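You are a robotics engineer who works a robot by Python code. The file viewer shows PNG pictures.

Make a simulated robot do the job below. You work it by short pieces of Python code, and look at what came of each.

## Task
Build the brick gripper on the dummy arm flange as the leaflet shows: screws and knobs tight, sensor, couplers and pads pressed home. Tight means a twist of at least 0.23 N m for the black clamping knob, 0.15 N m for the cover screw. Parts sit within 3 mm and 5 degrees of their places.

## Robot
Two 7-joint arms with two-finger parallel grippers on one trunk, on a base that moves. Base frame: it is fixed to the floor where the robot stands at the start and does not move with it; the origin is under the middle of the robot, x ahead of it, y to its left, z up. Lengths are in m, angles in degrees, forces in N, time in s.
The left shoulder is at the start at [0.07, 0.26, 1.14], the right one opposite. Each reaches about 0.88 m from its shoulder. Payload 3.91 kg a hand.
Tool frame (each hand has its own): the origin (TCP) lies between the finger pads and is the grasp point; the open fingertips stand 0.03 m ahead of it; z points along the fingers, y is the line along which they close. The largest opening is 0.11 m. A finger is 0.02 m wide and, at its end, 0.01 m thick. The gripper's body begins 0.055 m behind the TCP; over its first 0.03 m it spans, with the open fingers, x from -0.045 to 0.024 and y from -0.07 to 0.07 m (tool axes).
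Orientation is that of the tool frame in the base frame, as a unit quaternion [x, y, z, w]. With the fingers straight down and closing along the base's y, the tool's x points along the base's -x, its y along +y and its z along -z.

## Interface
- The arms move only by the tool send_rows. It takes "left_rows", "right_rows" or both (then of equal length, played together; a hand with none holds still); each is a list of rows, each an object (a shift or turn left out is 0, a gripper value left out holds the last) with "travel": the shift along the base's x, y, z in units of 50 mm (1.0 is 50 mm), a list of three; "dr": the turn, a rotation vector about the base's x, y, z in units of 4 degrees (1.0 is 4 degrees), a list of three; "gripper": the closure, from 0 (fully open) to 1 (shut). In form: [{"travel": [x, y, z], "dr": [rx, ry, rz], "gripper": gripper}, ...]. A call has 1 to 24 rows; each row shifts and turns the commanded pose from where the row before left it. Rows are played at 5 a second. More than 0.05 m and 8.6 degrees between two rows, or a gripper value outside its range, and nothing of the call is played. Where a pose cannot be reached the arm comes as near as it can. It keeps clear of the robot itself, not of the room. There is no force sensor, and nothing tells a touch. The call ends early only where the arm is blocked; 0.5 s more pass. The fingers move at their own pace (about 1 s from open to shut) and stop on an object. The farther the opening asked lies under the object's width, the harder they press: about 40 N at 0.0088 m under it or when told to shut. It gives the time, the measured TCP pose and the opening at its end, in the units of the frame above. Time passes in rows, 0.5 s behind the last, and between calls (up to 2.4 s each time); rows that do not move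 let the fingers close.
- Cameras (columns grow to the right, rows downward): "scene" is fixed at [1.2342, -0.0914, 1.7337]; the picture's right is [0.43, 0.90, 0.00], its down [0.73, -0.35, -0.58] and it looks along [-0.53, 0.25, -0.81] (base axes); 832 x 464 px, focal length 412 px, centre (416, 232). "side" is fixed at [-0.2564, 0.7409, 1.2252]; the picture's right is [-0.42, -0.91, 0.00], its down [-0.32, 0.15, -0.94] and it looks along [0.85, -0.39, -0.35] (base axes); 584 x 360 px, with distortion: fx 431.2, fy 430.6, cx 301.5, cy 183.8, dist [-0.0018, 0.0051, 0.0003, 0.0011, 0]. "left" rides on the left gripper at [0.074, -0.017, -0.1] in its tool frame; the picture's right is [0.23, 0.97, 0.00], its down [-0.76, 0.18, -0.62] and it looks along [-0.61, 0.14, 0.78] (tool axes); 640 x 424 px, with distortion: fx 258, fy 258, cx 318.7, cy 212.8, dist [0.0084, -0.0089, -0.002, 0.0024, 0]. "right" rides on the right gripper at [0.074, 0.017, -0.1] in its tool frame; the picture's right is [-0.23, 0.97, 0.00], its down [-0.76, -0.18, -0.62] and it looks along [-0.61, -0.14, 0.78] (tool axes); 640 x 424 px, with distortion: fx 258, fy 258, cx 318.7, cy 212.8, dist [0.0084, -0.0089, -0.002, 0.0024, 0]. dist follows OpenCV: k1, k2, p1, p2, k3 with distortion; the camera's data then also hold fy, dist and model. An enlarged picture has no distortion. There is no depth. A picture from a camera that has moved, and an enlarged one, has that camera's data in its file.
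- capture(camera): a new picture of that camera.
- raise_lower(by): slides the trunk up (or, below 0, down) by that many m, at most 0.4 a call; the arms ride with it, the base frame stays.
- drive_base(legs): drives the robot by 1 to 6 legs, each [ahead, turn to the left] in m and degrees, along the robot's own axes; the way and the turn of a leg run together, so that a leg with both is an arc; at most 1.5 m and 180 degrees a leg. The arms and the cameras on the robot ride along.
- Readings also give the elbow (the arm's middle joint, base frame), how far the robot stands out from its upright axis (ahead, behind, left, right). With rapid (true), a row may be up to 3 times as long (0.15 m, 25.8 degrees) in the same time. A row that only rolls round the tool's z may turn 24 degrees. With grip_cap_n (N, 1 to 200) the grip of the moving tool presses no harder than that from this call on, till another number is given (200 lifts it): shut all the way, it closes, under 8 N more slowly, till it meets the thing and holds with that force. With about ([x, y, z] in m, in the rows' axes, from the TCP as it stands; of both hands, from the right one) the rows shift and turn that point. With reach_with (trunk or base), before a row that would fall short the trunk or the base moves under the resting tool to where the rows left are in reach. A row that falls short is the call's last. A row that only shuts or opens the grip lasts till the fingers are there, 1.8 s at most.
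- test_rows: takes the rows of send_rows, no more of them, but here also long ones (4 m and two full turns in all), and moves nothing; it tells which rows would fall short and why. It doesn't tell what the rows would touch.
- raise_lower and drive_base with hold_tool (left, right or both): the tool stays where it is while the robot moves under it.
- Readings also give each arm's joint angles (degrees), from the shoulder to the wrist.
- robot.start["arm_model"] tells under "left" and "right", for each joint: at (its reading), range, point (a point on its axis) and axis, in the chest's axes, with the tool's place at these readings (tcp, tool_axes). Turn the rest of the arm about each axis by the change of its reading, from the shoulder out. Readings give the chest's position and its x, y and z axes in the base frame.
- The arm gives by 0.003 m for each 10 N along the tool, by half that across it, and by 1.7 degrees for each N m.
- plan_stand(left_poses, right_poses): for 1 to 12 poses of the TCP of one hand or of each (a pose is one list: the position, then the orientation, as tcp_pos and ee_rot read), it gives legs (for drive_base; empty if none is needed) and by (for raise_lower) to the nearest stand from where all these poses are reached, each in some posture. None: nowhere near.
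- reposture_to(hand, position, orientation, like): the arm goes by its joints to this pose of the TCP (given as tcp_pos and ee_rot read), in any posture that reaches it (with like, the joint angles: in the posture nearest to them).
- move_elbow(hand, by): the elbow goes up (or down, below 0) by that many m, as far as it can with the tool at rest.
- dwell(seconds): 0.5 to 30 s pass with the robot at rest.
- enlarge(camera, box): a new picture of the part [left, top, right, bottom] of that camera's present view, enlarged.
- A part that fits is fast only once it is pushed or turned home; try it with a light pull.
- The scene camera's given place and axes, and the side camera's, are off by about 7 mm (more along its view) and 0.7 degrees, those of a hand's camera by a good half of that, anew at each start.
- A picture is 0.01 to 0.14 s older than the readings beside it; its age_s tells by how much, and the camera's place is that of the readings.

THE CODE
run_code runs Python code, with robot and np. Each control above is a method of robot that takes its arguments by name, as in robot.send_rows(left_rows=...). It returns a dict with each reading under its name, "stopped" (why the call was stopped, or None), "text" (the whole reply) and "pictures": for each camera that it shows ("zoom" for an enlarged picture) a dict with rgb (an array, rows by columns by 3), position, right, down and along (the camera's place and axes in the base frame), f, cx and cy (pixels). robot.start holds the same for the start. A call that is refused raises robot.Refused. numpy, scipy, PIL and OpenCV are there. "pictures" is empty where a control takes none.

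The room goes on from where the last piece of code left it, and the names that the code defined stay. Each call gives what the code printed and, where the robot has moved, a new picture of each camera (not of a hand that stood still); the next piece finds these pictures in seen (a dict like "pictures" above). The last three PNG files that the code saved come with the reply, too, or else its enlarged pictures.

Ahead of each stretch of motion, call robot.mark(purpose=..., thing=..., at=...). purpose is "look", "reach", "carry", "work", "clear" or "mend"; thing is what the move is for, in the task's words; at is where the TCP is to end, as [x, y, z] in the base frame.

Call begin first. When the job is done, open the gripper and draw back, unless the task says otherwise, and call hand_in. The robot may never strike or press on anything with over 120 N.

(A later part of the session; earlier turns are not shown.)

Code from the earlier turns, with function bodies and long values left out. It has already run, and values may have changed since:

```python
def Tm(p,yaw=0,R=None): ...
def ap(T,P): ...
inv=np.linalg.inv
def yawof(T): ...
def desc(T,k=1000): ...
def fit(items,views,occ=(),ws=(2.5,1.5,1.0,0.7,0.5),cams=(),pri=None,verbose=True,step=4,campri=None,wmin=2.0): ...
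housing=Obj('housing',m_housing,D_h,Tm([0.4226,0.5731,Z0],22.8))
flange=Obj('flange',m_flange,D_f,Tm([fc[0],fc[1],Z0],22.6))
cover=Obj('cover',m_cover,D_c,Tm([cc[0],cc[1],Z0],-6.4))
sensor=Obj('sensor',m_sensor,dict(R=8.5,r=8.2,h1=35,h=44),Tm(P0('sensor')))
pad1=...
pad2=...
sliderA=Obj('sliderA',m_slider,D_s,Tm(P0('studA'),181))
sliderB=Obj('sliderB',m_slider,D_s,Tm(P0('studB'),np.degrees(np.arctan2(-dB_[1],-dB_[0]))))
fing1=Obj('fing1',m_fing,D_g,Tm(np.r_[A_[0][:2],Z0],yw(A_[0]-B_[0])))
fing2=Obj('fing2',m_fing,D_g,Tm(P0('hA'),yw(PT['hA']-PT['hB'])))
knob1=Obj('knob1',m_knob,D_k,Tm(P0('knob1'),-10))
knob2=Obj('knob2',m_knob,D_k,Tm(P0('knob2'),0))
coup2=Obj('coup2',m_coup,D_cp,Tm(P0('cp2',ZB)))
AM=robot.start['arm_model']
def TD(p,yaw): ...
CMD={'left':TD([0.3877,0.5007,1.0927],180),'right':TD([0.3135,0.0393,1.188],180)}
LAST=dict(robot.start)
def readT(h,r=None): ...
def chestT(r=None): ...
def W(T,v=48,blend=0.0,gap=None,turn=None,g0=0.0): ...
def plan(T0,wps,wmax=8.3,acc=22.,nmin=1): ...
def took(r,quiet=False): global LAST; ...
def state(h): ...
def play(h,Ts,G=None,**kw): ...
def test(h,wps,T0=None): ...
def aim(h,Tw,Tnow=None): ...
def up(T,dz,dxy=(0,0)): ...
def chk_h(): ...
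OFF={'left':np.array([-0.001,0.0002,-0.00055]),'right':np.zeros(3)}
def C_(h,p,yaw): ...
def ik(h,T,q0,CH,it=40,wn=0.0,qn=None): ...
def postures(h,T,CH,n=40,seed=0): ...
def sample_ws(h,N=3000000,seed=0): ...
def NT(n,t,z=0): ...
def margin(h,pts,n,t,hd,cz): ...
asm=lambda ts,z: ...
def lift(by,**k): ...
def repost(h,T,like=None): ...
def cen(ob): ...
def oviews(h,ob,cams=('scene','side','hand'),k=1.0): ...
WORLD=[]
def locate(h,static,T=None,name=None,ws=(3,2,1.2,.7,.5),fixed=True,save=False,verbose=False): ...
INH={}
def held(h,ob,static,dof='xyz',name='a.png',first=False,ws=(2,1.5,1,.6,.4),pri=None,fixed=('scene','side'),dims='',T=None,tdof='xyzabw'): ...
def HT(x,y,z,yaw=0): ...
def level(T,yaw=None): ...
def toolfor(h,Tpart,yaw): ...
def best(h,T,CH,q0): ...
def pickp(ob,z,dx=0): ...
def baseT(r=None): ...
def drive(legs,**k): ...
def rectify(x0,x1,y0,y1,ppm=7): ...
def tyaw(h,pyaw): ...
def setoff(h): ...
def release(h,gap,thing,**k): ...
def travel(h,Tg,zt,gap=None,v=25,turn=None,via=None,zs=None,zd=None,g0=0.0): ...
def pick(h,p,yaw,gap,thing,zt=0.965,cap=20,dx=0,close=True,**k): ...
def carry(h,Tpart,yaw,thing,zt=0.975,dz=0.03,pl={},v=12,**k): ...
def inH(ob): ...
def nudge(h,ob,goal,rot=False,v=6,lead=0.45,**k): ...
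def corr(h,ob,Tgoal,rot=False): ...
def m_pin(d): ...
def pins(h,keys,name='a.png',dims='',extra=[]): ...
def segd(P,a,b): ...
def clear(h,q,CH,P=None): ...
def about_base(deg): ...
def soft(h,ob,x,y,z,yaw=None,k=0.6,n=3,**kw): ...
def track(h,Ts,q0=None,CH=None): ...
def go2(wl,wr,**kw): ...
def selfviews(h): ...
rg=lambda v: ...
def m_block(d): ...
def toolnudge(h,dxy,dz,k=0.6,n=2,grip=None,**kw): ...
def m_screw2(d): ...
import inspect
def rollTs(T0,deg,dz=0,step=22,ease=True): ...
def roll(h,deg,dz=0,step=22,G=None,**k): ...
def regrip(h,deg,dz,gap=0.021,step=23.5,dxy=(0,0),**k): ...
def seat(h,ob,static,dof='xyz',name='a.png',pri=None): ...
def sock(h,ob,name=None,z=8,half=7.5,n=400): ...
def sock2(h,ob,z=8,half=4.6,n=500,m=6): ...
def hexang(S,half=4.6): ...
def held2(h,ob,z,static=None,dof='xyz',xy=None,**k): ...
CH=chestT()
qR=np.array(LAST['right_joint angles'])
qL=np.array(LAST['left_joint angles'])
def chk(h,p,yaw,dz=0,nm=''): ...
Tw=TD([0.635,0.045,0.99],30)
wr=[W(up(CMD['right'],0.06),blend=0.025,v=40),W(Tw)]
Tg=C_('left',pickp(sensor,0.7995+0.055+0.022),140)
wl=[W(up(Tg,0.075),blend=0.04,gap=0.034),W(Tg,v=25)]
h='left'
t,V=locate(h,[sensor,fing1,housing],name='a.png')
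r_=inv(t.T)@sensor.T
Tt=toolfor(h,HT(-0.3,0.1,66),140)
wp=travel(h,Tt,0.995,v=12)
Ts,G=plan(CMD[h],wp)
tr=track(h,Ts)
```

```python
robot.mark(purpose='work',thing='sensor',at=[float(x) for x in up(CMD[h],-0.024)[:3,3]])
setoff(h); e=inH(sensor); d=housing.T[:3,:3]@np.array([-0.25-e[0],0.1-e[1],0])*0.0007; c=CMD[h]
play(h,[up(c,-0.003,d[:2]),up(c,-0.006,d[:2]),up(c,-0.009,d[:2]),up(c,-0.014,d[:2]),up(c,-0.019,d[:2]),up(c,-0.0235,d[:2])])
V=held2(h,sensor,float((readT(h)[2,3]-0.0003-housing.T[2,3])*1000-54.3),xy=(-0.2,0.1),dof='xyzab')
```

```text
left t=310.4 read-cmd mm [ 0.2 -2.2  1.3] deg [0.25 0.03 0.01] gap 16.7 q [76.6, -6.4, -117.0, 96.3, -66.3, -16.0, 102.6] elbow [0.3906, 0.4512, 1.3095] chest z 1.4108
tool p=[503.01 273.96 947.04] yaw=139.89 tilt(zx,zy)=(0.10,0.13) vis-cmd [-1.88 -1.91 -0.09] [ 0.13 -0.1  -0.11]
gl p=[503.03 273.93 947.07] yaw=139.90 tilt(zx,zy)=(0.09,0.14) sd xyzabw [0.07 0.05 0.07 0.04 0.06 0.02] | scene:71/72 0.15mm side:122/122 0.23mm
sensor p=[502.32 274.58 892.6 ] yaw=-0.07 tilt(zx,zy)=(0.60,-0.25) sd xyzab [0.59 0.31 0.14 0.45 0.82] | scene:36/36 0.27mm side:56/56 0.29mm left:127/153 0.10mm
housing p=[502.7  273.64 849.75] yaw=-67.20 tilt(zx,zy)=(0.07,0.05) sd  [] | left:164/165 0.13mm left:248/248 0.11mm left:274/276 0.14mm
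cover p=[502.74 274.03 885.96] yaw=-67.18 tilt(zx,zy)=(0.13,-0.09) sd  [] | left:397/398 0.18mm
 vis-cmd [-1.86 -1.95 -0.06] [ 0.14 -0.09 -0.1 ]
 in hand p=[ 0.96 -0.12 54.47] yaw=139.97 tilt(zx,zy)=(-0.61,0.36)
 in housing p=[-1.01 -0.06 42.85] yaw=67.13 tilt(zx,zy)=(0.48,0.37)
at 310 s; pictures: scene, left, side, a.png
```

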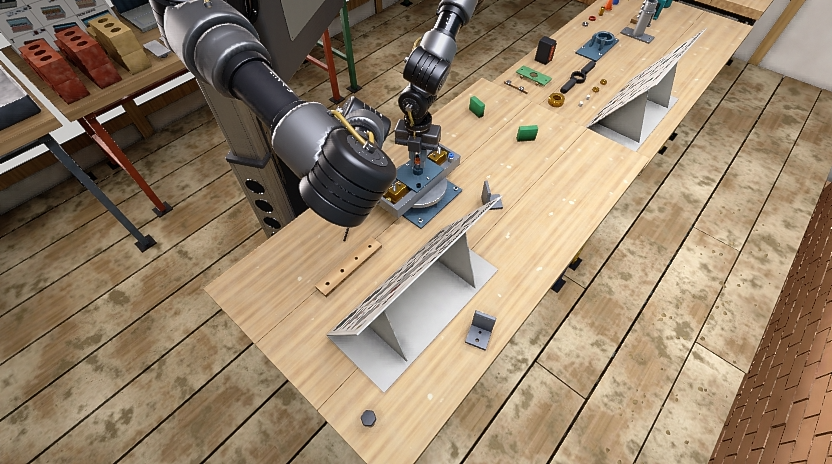

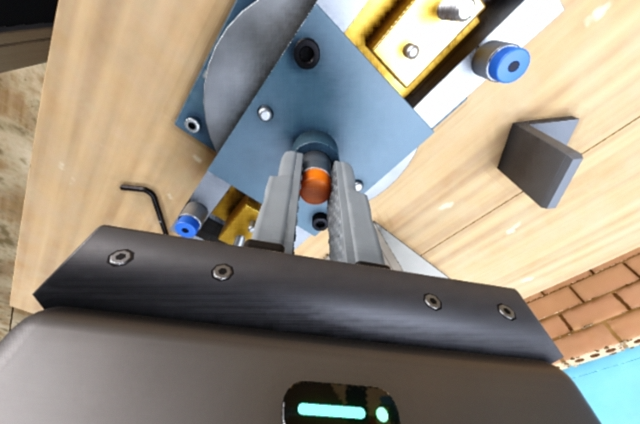

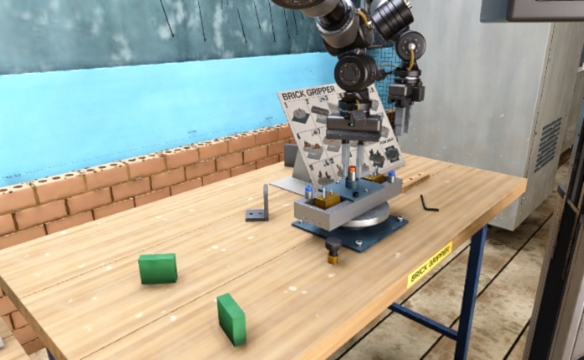

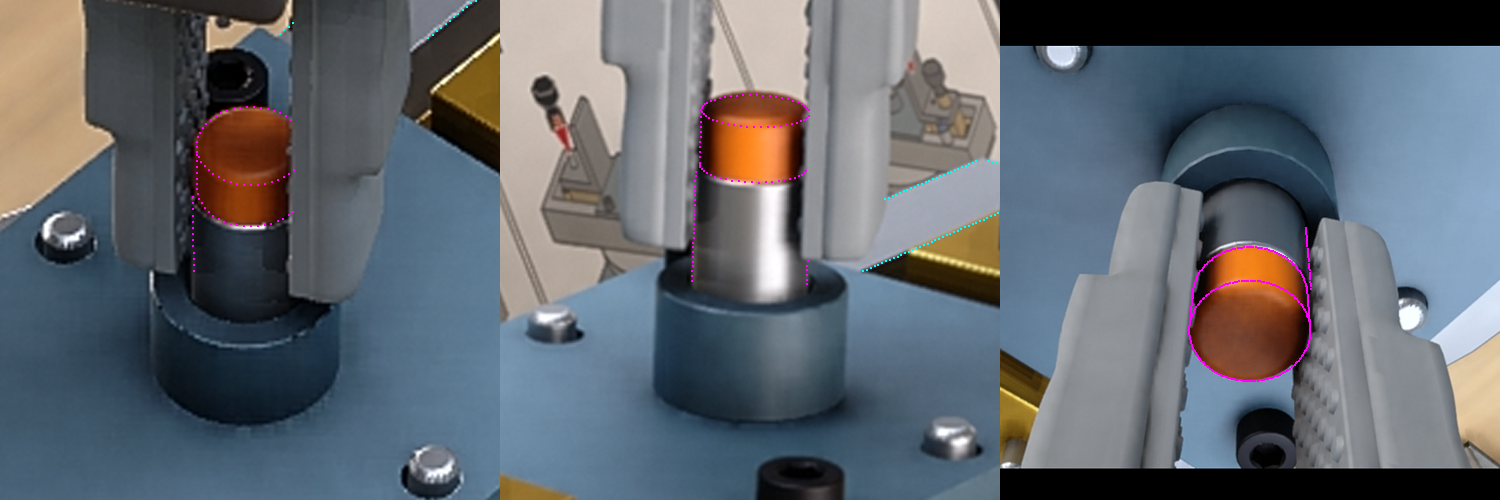

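```python
c=CMD[h]; play(h,[up(c,-0.003),up(c,-0.006),up(c,-0.009),up(c,-0.012)])
V=held2(h,sensor,42.0,xy=(-0.2,0.1),dof='xyz')
```

```text
left t=311.6 read-cmd mm [-0.2 -2.8  9.4] deg [ 0.22 -0.08  0.01] gap 16.5 q [76.1, -6.4, -117.1, 95.5, -65.9, -16.3, 101.9] elbow [0.3865, 0.4521, 1.3077] chest z 1.4121
tool p=[503.14 273.31 943.73] yaw=139.85 tilt(zx,zy)=(0.27,0.22) vis-cmd [-1.75 -2.56  8.61] [ 0.22 -0.27 -0.15]
gl p=[503.16 273.28 943.8 ] yaw=139.86 tilt(zx,zy)=(0.26,0.22) sd xyzabw [0.06 0.05 0.07 0.04 0.06 0.02] | scene:70/71 0.11mm side:121/121 0.17mm
sensor p=[502.61 273.96 891.72] yaw=-0.07 tilt(zx,zy)=(0.07,0.05) sd xyz [0.11 0.08 0.14] | scene:36/36 0.24mm side:49/51 0.20mm left:136/153 0.12mm
housing p=[502.7  273.64 849.75] yaw=-67.20 tilt(zx,zy)=(0.07,0.05) sd  [] | left:159/162 0.10mm left:251/251 0.11mm left:259/261 0.14mm
cover p=[502.74 274.03 885.96] yaw=-67.18 tilt(zx,zy)=(0.13,-0.09) sd  [] | left:399/401 0.19mm
 vis-cmd [-1.73 -2.6   8.67] [ 0.22 -0.26 -0.14]
 in hand p=[ 0.92 -0.14 52.08] yaw=139.93 tilt(zx,zy)=(-0.08,0.42)
 in housing p=[-0.32 -0.02 41.97] yaw=67.13 tilt(zx,zy)=(0.00,0.00)
at 312 s; pictures: scene, left, side, a.png
```

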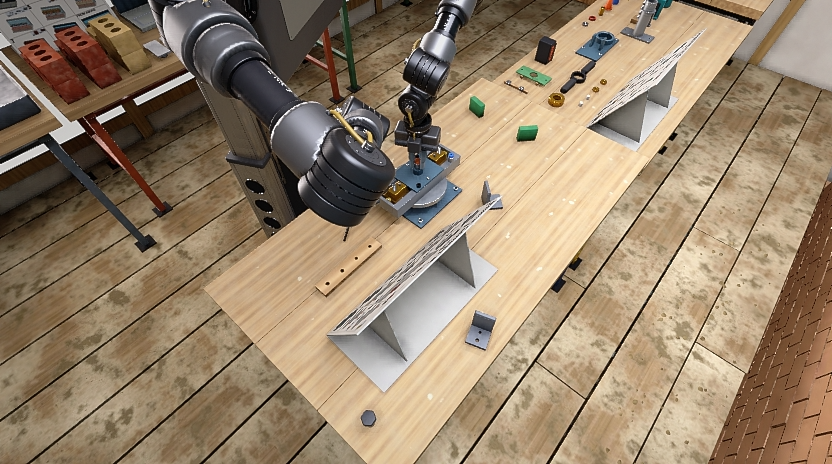

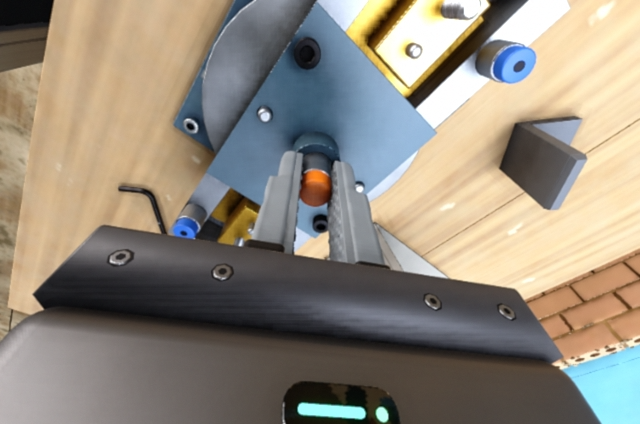

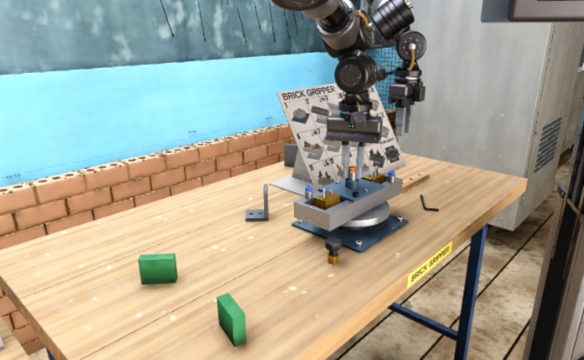

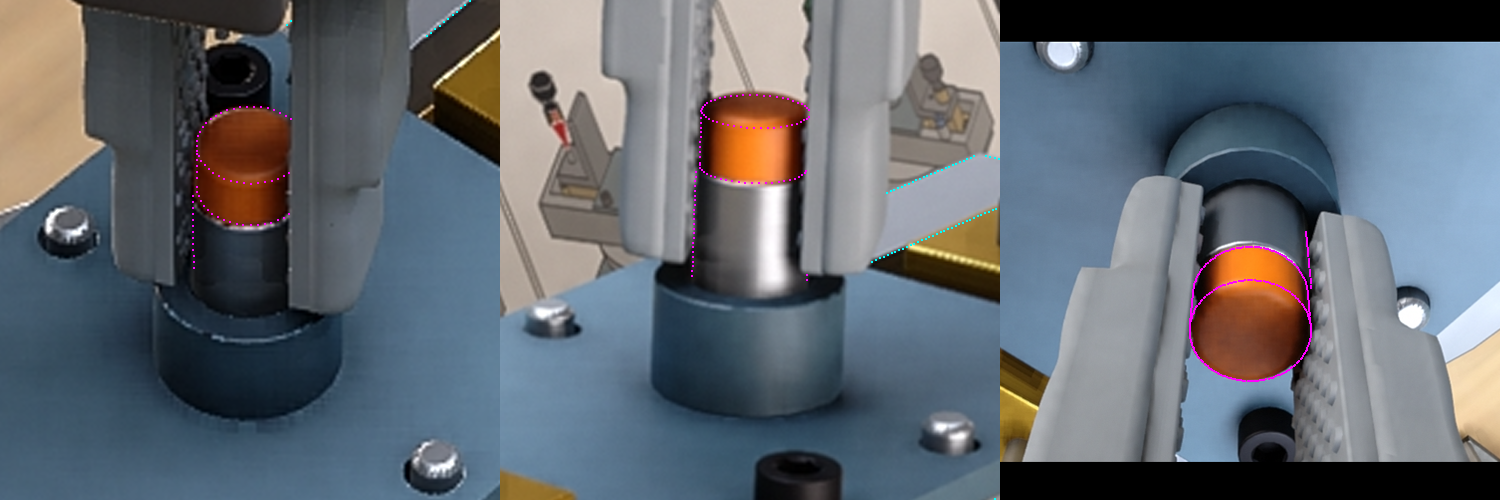

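```python
r=robot.dwell(seconds=1.5); took(r); state(h)
V=held2(h,sensor,42.0,xy=(-0.2,0.1),dof='xyz',name=None)
```

```text
left t=313.1 read-cmd mm [-0.2 -2.9  9.3] deg [ 0.22 -0.08  0.01] gap 16.5 q [76.1, -6.4, -117.1, 95.5, -65.9, -16.3, 101.9] elbow [0.3865, 0.4521, 1.3077] chest z 1.412
tool p=[503.15 273.32 943.67] yaw=139.86 tilt(zx,zy)=(0.27,0.23) vis-cmd [-1.74 -2.56  8.54] [ 0.23 -0.27 -0.14]
gl p=[503.17 273.28 943.73] yaw=139.87 tilt(zx,zy)=(0.26,0.23) sd xyzabw [0.07 0.05 0.08 0.04 0.06 0.02] | scene:71/71 0.09mm side:121/121 0.19mm
sensor p=[502.6  273.98 891.71] yaw=-0.07 tilt(zx,zy)=(0.07,0.05) sd xyz [0.11 0.08 0.14] | scene:36/36 0.25mm side:51/52 0.20mm left:136/153 0.12mm
housing p=[502.7  273.64 849.75] yaw=-67.20 tilt(zx,zy)=(0.07,0.05) sd  [] | left:158/161 0.08mm left:251/251 0.12mm left:258/260 0.14mm
cover p=[502.74 274.03 885.96] yaw=-67.18 tilt(zx,zy)=(0.13,-0.09) sd  [] | left:398/401 0.18mm
 vis-cmd [-1.72 -2.59  8.6 ] [ 0.23 -0.26 -0.13]
 in hand p=[ 0.94 -0.14 52.02] yaw=139.94 tilt(zx,zy)=(-0.07,0.43)
 in housing p=[-0.34 -0.03 41.96] yaw=67.13 tilt(zx,zy)=(0.00,0.00)
at 313 s; pictures: scene, side, 1358_zoom.png, 1359_zoom.png, 1360_zoom.png
```

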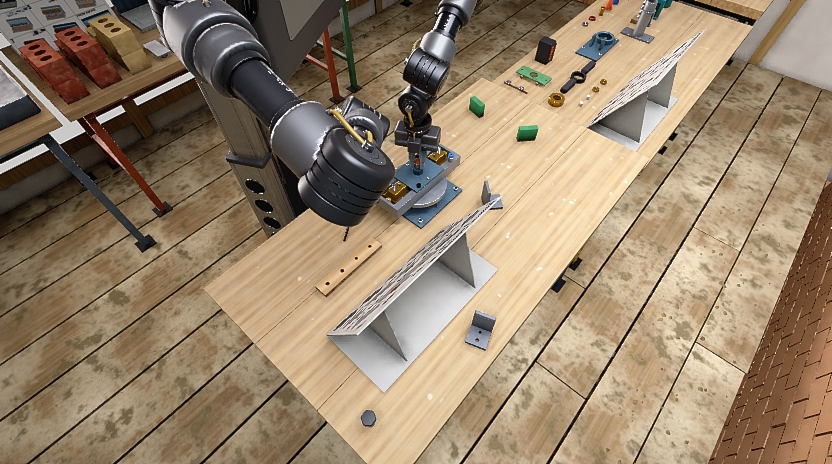

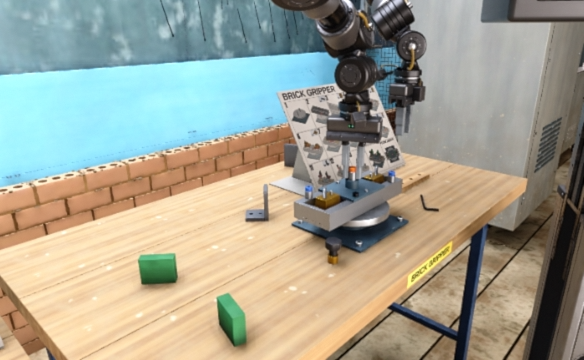

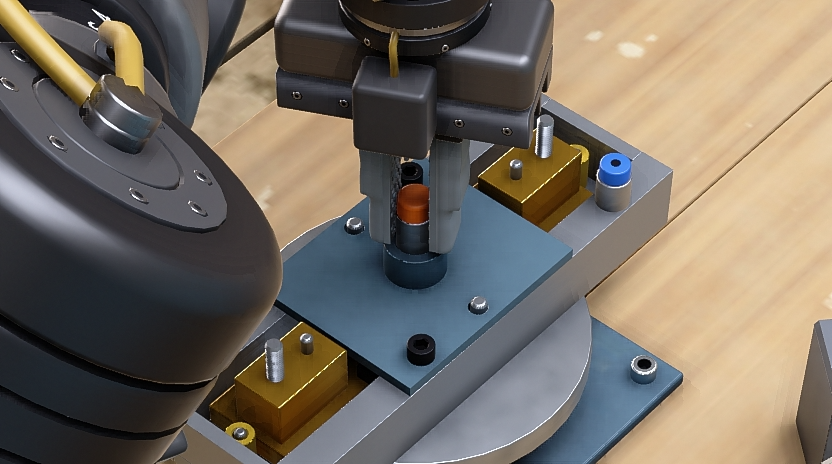

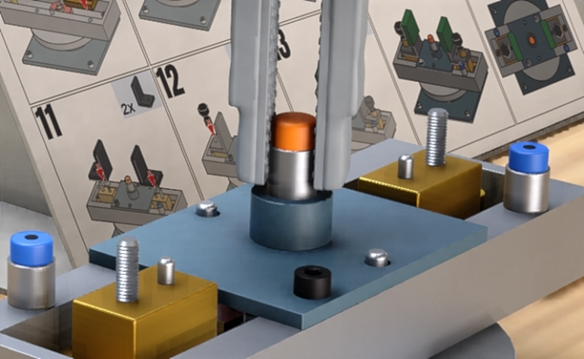

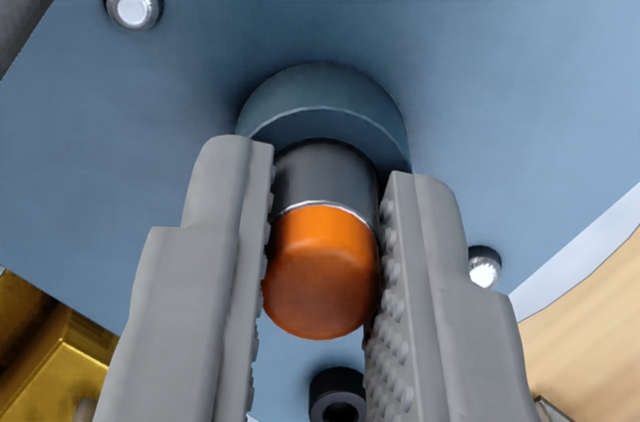

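```python
c=CMD[h]; tot=(8.6+0.45+2.0)/1000; play(h,[up(c,tot*0.36),up(c,tot*0.72),up(c,tot)])
V=held2(h,sensor,42.0,xy=(-0.2,0.1),dof='xyz')
```

```text
left t=314.0 read-cmd mm [-0.2 -2.7 -1.8] deg [ 0.07 -0.15 -0.13] gap 16.5 q [76.1, -6.2, -117.0, 96.1, -66.1, -16.5, 102.2] elbow [0.3881, 0.4511, 1.3072] chest z 1.4108
tool p=[503.13 273.43 943.66] yaw=139.87 tilt(zx,zy)=(0.28,0.11) vis-cmd [-1.76 -2.44 -2.52] [ 0.11 -0.28 -0.13]
gl p=[503.15 273.39 943.7 ] yaw=139.88 tilt(zx,zy)=(0.28,0.12) sd xyzabw [0.07 0.05 0.08 0.04 0.06 0.02] | scene:71/71 0.12mm side:121/121 0.20mm
sensor p=[502.57 274.06 891.7 ] yaw=-0.07 tilt(zx,zy)=(0.07,0.05) sd xyz [0.11 0.08 0.14] | scene:35/36 0.22mm side:48/51 0.21mm left:136/153 0.14mm
housing p=[502.7  273.64 849.75] yaw=-67.20 tilt(zx,zy)=(0.07,0.05) sd  [] | left:160/162 0.09mm left:251/251 0.12mm left:259/261 0.15mm
cover p=[502.74 274.03 885.96] yaw=-67.18 tilt(zx,zy)=(0.13,-0.09) sd  [] | left:398/402 0.18mm
 vis-cmd [-1.74 -2.49 -2.48] [ 0.12 -0.28 -0.12]
 in hand p=[ 1.  -0.1 52. ] yaw=139.95 tilt(zx,zy)=(-0.16,0.35)
 in housing p=[-0.43 -0.02 41.95] yaw=67.13 tilt(zx,zy)=(0.00,0.00)
at 314 s; pictures: scene, side, a.png
```

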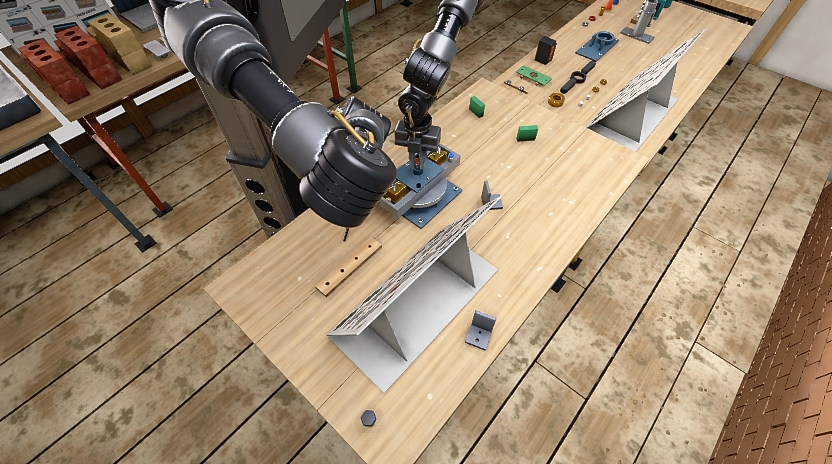

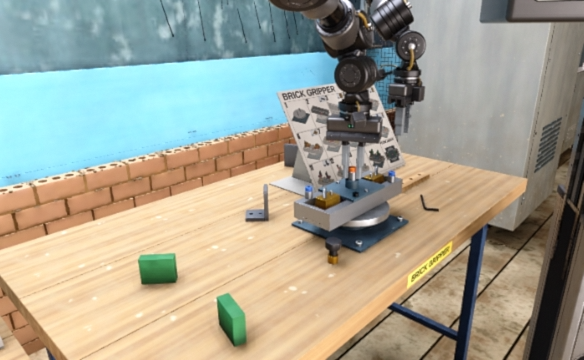

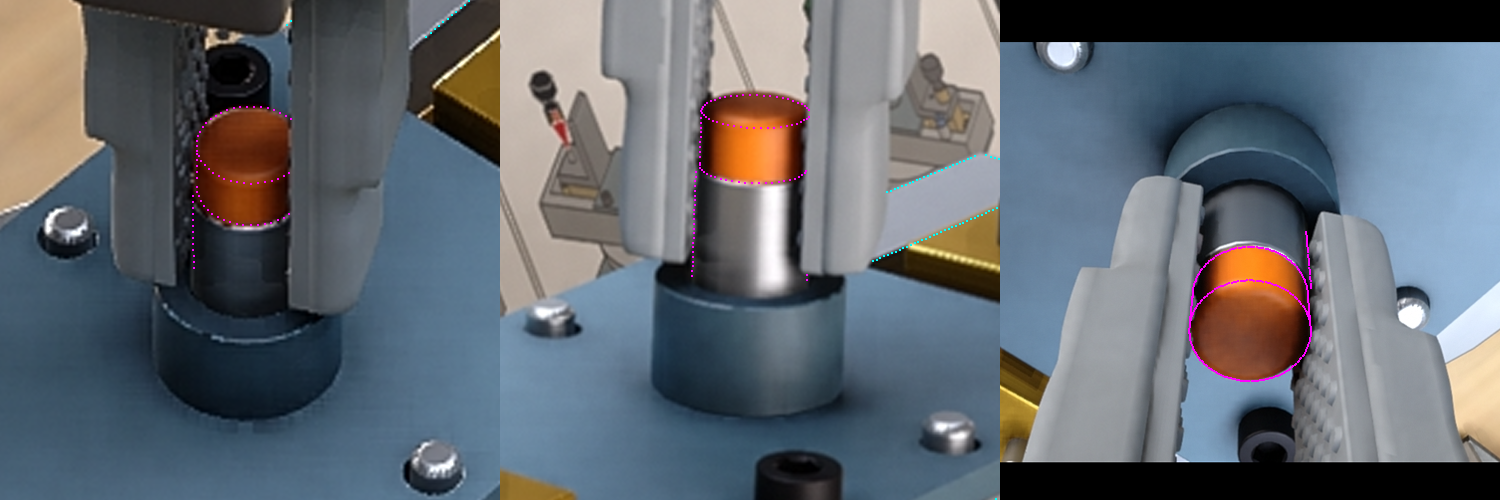

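```python
release(h,0.032,'sensor'); sensor.T=HT(-0.35,0,42.0); WORLD.append(sensor)
OFF['left']=np.array([-0.0017,-0.0023,-0.0008])
for z in(0.8755,0.882):
    Tg=C_('left',pickp(fing1,z,-0.036),yawof(fing1.T)+90); wp=travel('left',Tg,0.995,0.032,zd=0.96)
    Ts,G=plan(CMD['left'],wp); tr=track('left',Ts); print(len(Ts),np.round(tr[-1],1)); test('left',wp)
Tp=TD(HT(-59,0,46+76+25)[:3,3],202.8); wp2=travel('left',Tp,1.03); Ts2,G=plan(Tg,wp2); print(np.round(track('left',Ts2,q0=tr[-1,:7])[-1]))
print(AM['left']['range'])
```

```text
left t=314.5 read-cmd mm [-0.6 -2.3 -0.8] deg [ 0.07 -0.15 -0.13] gap 31.3 q [76.3, -6.1, -116.8, 96.4, -66.2, -16.4, 102.3] elbow [0.3877, 0.4535, 1.3116] chest z 1.4116
10 [  65.   -23.  -137.7   16.6  -53.9   25.1   77.8    0.    93.4]
10 rows
every row is in reach
10 [  66.6  -21.4 -132.3   20.2  -56.    20.6   76.1    0.    95.3]
10 rows
every row is in reach
[  74.    6. -101.  104.  -82.  -18.  162.    0.  198.]
[[-66.0, 170.0], [-23.0, 147.0], [-147.0, 147.0], [2.0, 144.0], [-84.0, 84.0], [-115.0, 115.0], [-172.0, 172.0]]
at 315 s; pictures: scene, left, side
```

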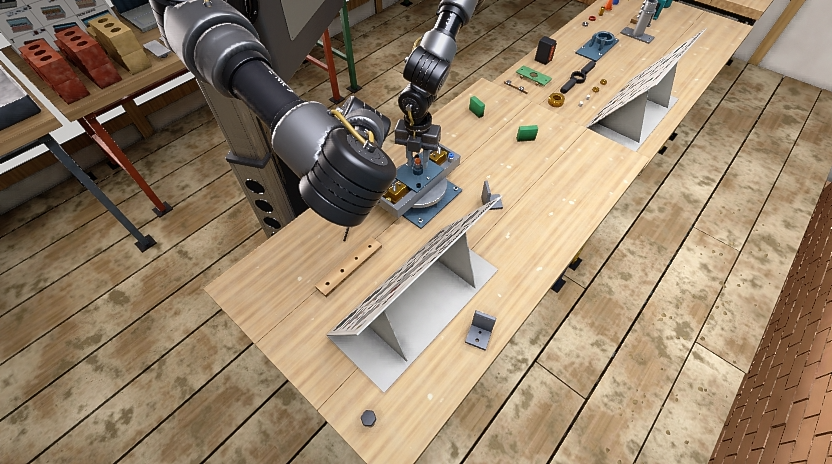

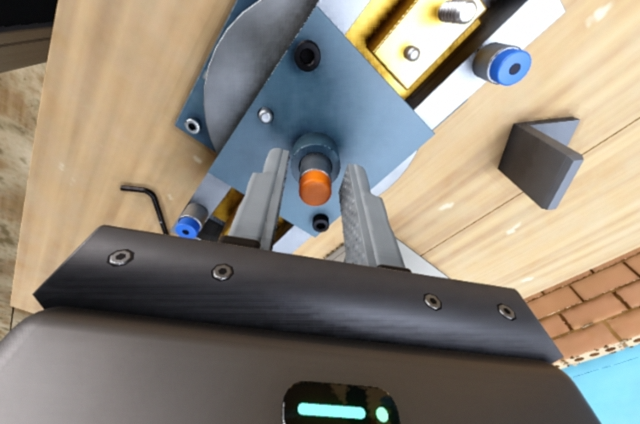

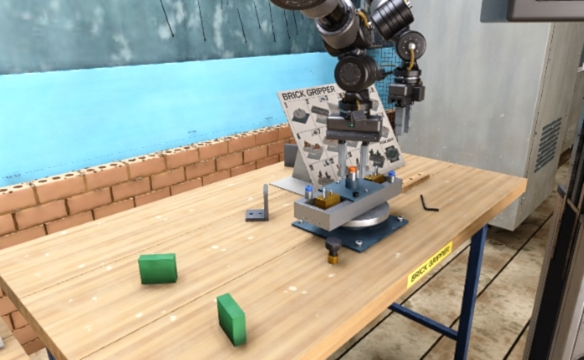

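```python
h='left'
pick(h,pickp(fing1,0.892,-0.036),yawof(fing1.T)+90,0.032,'gripper finger',zt=1.0,cap=200,close=False,zd=0.965)
t,V=locate(h,[fing1],name='a.png'); r_=inv(t.T)@fing1.T@Tm([-0.036,0,0],0); print(desc(r_))
```

```text
10 rows
left t=317.0 read-cmd mm [-0.6 -3.6 -1.7] deg [ 0.29  0.3  -0.25] gap 31.3 q [69.1, -18.8, -127.3, 27.4, -57.7, 15.3, 76.9] elbow [0.4236, 0.3731, 1.2675] chest z 1.4113
tool p=[625.67 431.33 892.02] yaw=159.63 tilt(zx,zy)=(-0.14,0.33) vis-cmd [-1.29 -2.28 -0.78] [ 0.33  0.14 -0.11]
p=[-0.01 -0.58 92.52] yaw=89.89 tilt(zx,zy)=(0.24,0.26)
at 317 s; pictures: scene, left, side, a.png
```

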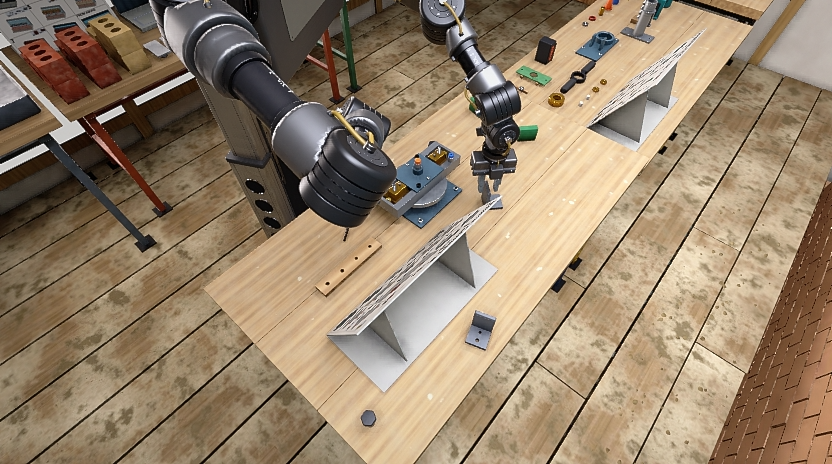

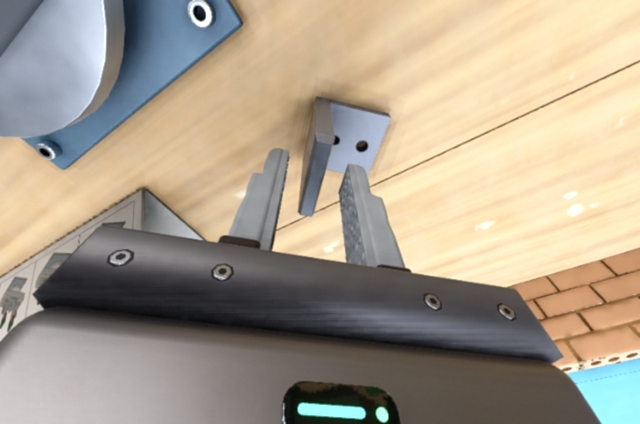

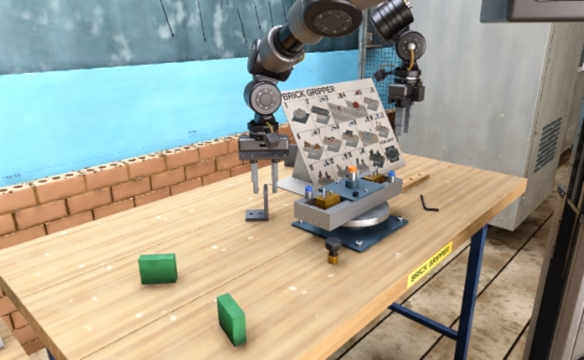

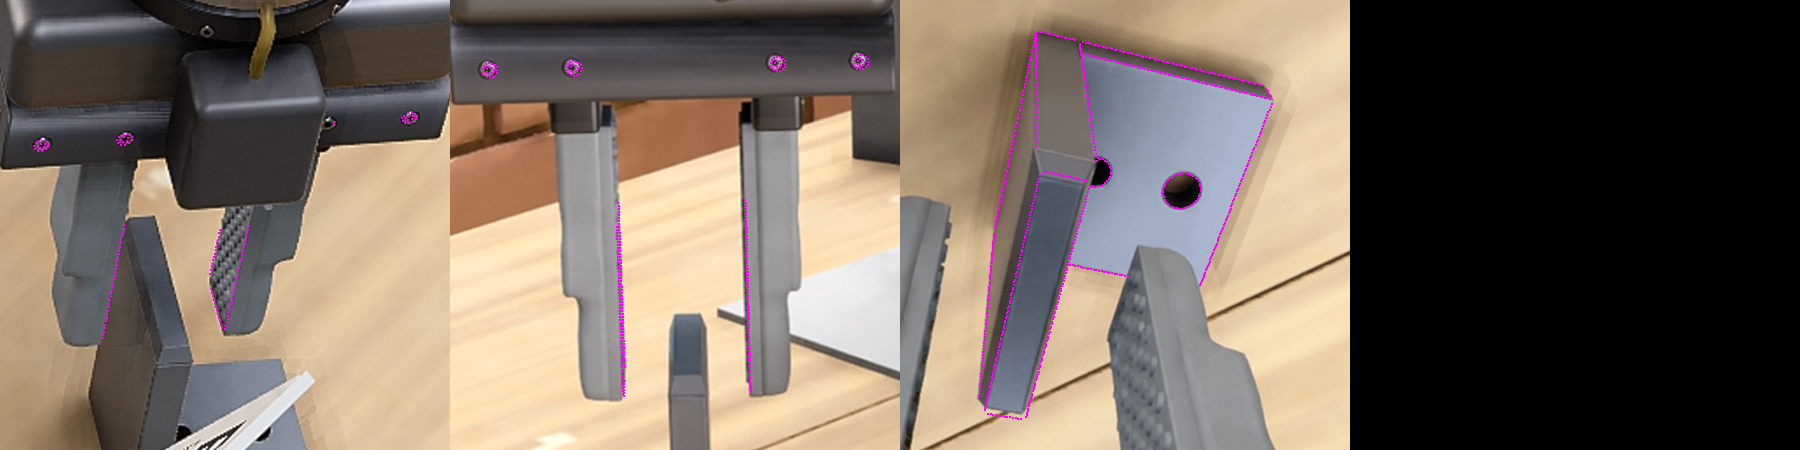

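```python
print(sliderA.d, desc(inv(housing.T)@sliderA.T), desc(inv(housing.T)@sliderB.T))
toolnudge(h,(0.0,-0.00058),-0.012,k=0.7,n=2,grip=0.0,grip_cap_n=200)
V=held(h,fing1,[flange],dof='xyw',first=True,name=None,T=up(CMD[h],-0.0008,(-0.0013,-0.0023)))
OFF[h]=np.array([-0.0018,-0.0022,-0.0006])
Gp=HT(-95.6,0,73,180); yw=tyaw(h,yawof(Gp))%360; print(yw)
Tt=toolfor(h,Gp,yw); wp=travel(h,Tt,1.022,v=12)
Ts,G=plan(CMD[h],wp); tr=track(h,Ts); print(len(Ts),np.round(tr[-1]),tr[:,3].max(),tr[:,-1].min(),tr[:,-2].max())
print(np.round([inH(type('o',(),{'T':up(T,OFF[h][2],OFF[h][:2])@INH[h]})) for T in Ts]))
```

```text
{'x0': np.float64(-56.76392723825332), 'x1': np.float64(16.454851460850254), 'W': np.float64(56.11533697156764), 't': np.float64(12.251006990707138), 'u0': np.float64(-32.84605437763875), 'u1': np.float64(12.591330317788827), 'w': np.float64(27.517079808888585), 'h': np.float64(37.90728923310763), 'sr': np.float64(3.9550214845185203), 'sh': np.float64(59.1113487498808), 'px': np.float64(-21.026828560028115), 'pr': np.float64(2.90903203884102), 'ph': 46.7, 'lx': np.float64(-46.91604333468946), 'ly': np.float64(18.701342916366798), 'lh': 23.7} p=[95.09 -0.19  7.82] yaw=0.52 tilt(zx,zy)=(0.25,0.04) p=[-95.59  -0.91   7.73] yaw=-179.47 tilt(zx,zy)=(0.35,0.35)
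left t=318.5 read-cmd mm [-1.  -3.  -0.7] deg [ 0.29  0.3  -0.25] gap 9.4 q [67.4, -20.3, -130.8, 23.8, -56.2, 18.2, 77.1] elbow [0.4234, 0.3647, 1.257] chest z 1.408
tool p=[625.51 430.61 879.85] yaw=159.49 tilt(zx,zy)=(0.26,-0.08) vis-cmd [-1.31 -2.61 -0.95] [-0.08 -0.26 -0.25]
gl p=[625.02 430.96 879.8 ] yaw=159.61 tilt(zx,zy)=(0.07,0.11) sd xyzabw [0.12 0.07 0.12 0.06 0.09 0.15] | scene:48/48 0.11mm side:123/124 0.15mm
fing1 p=[637.97 464.78 799.5 ] yaw=69.77 tilt(zx,zy)=(0.00,0.00) sd xyw [0.14 0.07 0.12] | scene:154/182 0.41mm side:269/269 0.15mm left:248/264 0.08mm
flange p=[503.18 273.84 799.5 ] yaw=22.71 tilt(zx,zy)=(0.00,0.00) sd  [] | 
 vis-cmd [-1.8  -2.26 -1.  ] [ 0.11 -0.07 -0.13]
 in hand p=[-0.32 36.03 80.39] yaw=89.84 tilt(zx,zy)=(-0.03,0.13)
 in housing p=[-123.79  198.85  -49.93] yaw=136.97 tilt(zx,zy)=(0.02,-0.08)
202.64242402964635
12 [  75.    6. -100.  105.  -83.  -17.  162.    0.  200.] 106.48464359724302 97.57632819073352 0.06823603706332679
[[-124.  199.  -39.]
 [-124.  199.   -8.]
 [-124.  199.   31.]
 [-123.  194.   70.]
 [-121.  172.   89.]
 [-117.  138.   91.]
 [-112.  100.   91.]
 [-106.   63.   91.]
 [-100.   26.   91.]
 [ -96.    4.   91.]
 [ -96.   -0.   81.]
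 [ -96.   -0.   73.]]
at 319 s; pictures: scene, left, side, 1389_zoom.png, 1390_zoom.png, 1391_zoom.png
```

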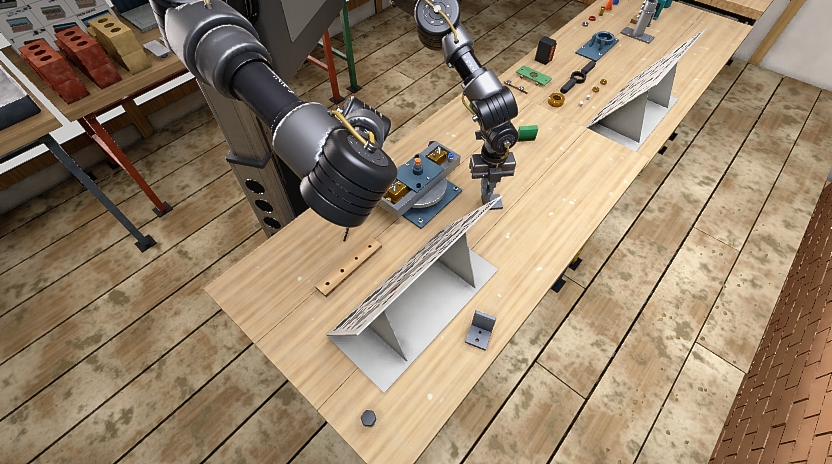

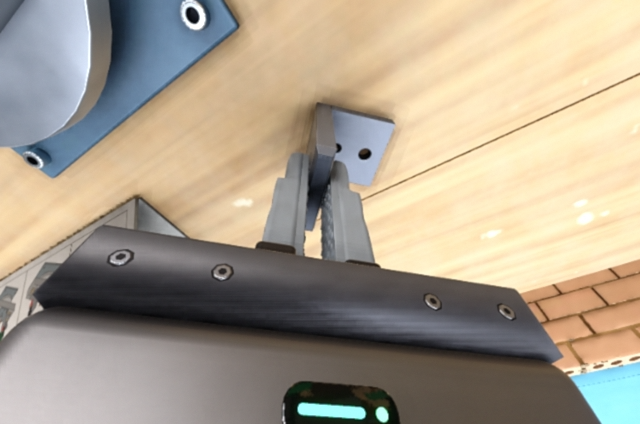

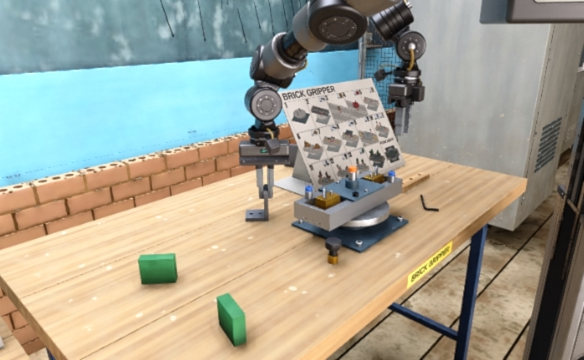

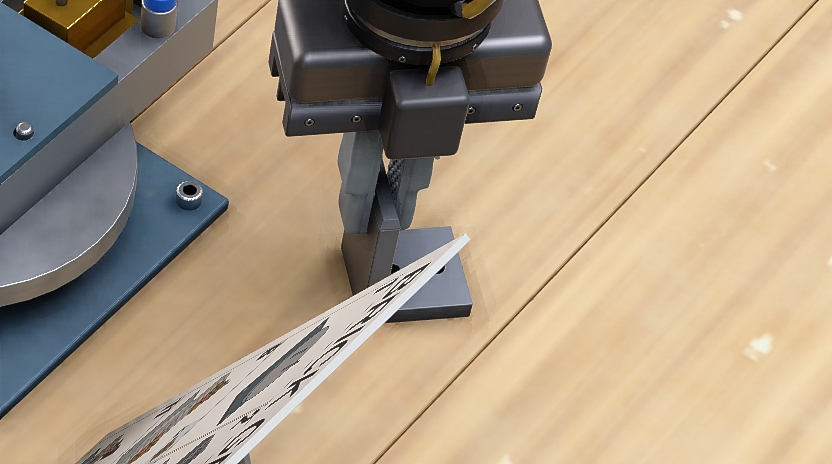

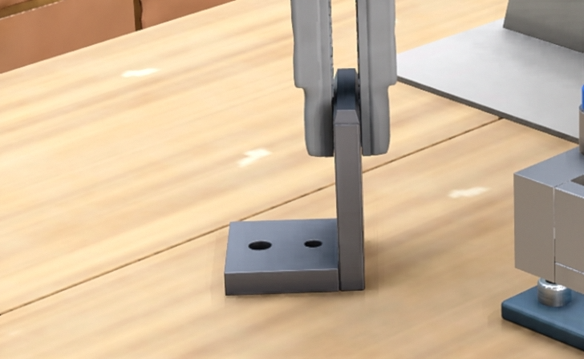

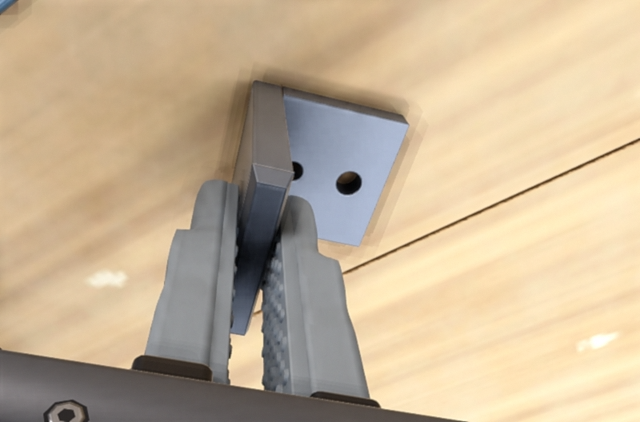

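```python
for s_ in(sliderA,sliderB):
    s_.pri=[1,1,0.3,.3,.3,1]; V={s_.name:oviews(h,s_,('scene','side'),0.9)}; fit([(s_,'xyw','')],V,WORLD,ws=(1.5,1,.6,.4)); print(desc(inv(housing.T)@s_.T))
e=inH(sliderB); yB=yawof(inv(housing.T)@sliderB.T)
Gp=HT(e[0],e[1],73,yB); yw=tyaw(h,yawof(Gp))%360
carry(h,Gp,yw,'gripper finger',zt=1.022,dz=0.027)
V=held(h,fing1,[housing,cover],dof='xyzabw',name='a.png')
```

```text
sliderA p=[539.68 185.69 857.6 ] yaw=-66.46 tilt(zx,zy)=(0.20,-0.17) sd xyw [0.11 0.09 0.33] | scene:160/166 0.16mm side:100/101 0.17mm
p=[95.41 -0.01  7.82] yaw=0.74 tilt(zx,zy)=(0.25,0.04)
sliderB p=[465.   361.18 857.46] yaw=112.77 tilt(zx,zy)=(0.53,-0.15) sd xyw [0.14 0.1  0.34] | scene:106/106 0.18mm side:142/145 0.23mm
p=[-95.31  -0.84   7.73] yaw=179.97 tilt(zx,zy)=(0.35,0.34)
12 rows
left t=321.4 read-cmd mm [-1.8 -3.2  0.4] deg [-0.02  0.11  0.12] gap 9.3 q [83.2, 3.5, -112.1, 107.4, -70.4, -13.1, 165.8] elbow [0.3516, 0.5061, 1.353] chest z 1.4085
tool p=[ 477.63  328.36 1003.4 ] yaw=-157.29 tilt(zx,zy)=(-0.11,-0.01) vis-cmd [-2.81 -1.7  -0.31] [-0.01  0.11  0.09]
gl p=[ 477.73  328.32 1003.46] yaw=-157.29 tilt(zx,zy)=(-0.16,-0.00) sd xyzabw [0.08 0.07 0.07 0.02 0.03 0.01] | scene:43/43 0.15mm side:82/82 0.10mm
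fing1 p=[464.23 361.78 923.76] yaw=112.16 tilt(zx,zy)=(0.21,0.11) sd xyzabw [0.09 0.06 0.06 0.07 0.11 0.11] | scene:182/182 0.21mm side:331/339 0.15mm left:242/263 0.20mm
housing p=[502.7  273.64 849.75] yaw=-67.20 tilt(zx,zy)=(0.07,0.05) sd  [] | left:368/371 0.07mm left:270/270 0.11mm left:495/496 0.14mm
cover p=[502.74 274.03 885.96] yaw=-67.18 tilt(zx,zy)=(0.13,-0.09) sd  [] | left:416/422 0.18mm
 vis-cmd [-2.71 -1.74 -0.25] [-0.    0.16  0.09]
 in hand p=[-0.68 36.   79.74] yaw=90.55 tilt(zx,zy)=(-0.09,0.08)
 in housing p=[-96.14  -1.41  74.03] yaw=179.36 tilt(zx,zy)=(-0.00,0.15)
at 321 s; pictures: scene, left, side, a.png
```

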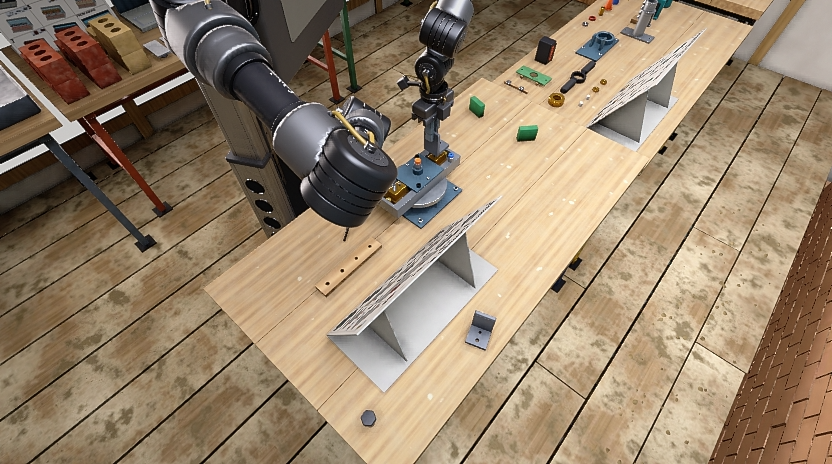

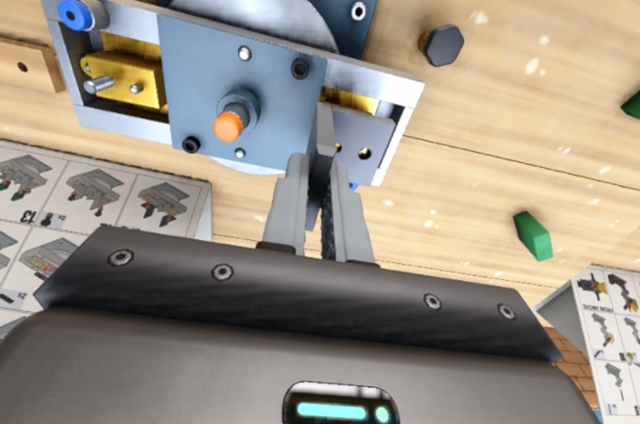

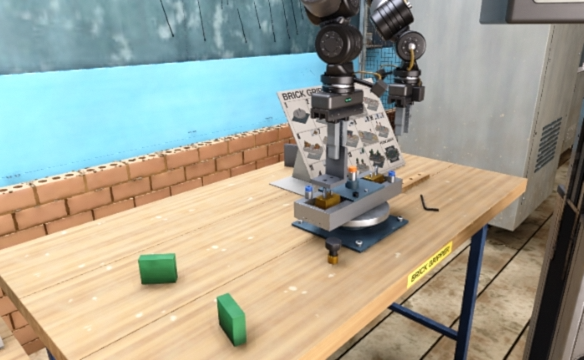

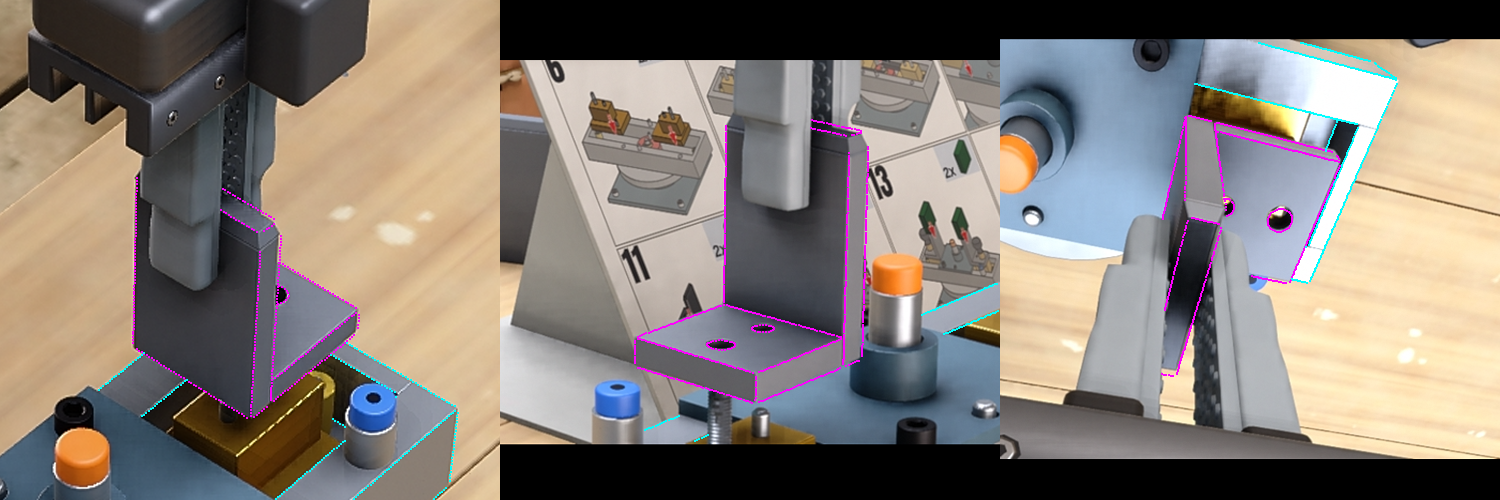

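```python
def Hp(P): return ap(inv(housing.T),P)*1000
sp=Hp(ap(sliderB.T,(0,0,0.059))); pp=Hp(ap(sliderB.T,(-0.021,0,0.046))); print(sp,pp)
soft(h,fing1,sp[0],sp[1],68.7,yaw=yB,k=0.75,n=3)
V=held(h,fing1,[housing,cover],dof='xyzabw',name='a.png')
```

```text
[-94.9465  -0.4858  66.729 ] [-74.0272  -0.5744  53.5998]
left t=322.3 read-cmd mm [-0.3 -2.6 -0.4] deg [ 0.    0.   -0.01] gap 9.3 q [82.6, 3.2, -112.3, 106.2, -70.1, -13.3, 165.5] elbow [0.3521, 0.5023, 1.3468] chest z 1.4085
tool p=[479.72 327.43 998.22] yaw=-156.78 tilt(zx,zy)=(-0.10,0.04) vis-cmd [-1.96 -2.18 -0.16] [0.04 0.1  0.14]
gl p=[479.74 327.43 998.2 ] yaw=-156.79 tilt(zx,zy)=(-0.11,0.04) sd xyzabw [0.07 0.06 0.06 0.02 0.03 0.01] | scene:44/44 0.07mm side:82/82 0.17mm
fing1 p=[465.68 360.78 918.1 ] yaw=112.92 tilt(zx,zy)=(0.16,0.06) sd xyzabw [0.08 0.06 0.06 0.08 0.11 0.11] | scene:180/181 0.18mm side:325/335 0.10mm left:252/265 0.14mm
housing p=[502.7  273.64 849.75] yaw=-67.20 tilt(zx,zy)=(0.07,0.05) sd  [] | left:376/382 0.06mm left:259/260 0.07mm left:473/473 0.12mm
cover p=[502.74 274.03 885.96] yaw=-67.18 tilt(zx,zy)=(0.13,-0.09) sd  [] | left:416/420 0.19mm
 vis-cmd [-1.94 -2.18 -0.18] [0.04 0.11 0.14]
 in hand p=[-0.34 36.09 80.15] yaw=90.29 tilt(zx,zy)=(-0.08,0.07)
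 in housing p=[-94.66  -0.46  68.38] yaw=-179.88 tilt(zx,zy)=(0.02,0.08)
at 322 s; pictures: scene, left, side, a.png
```

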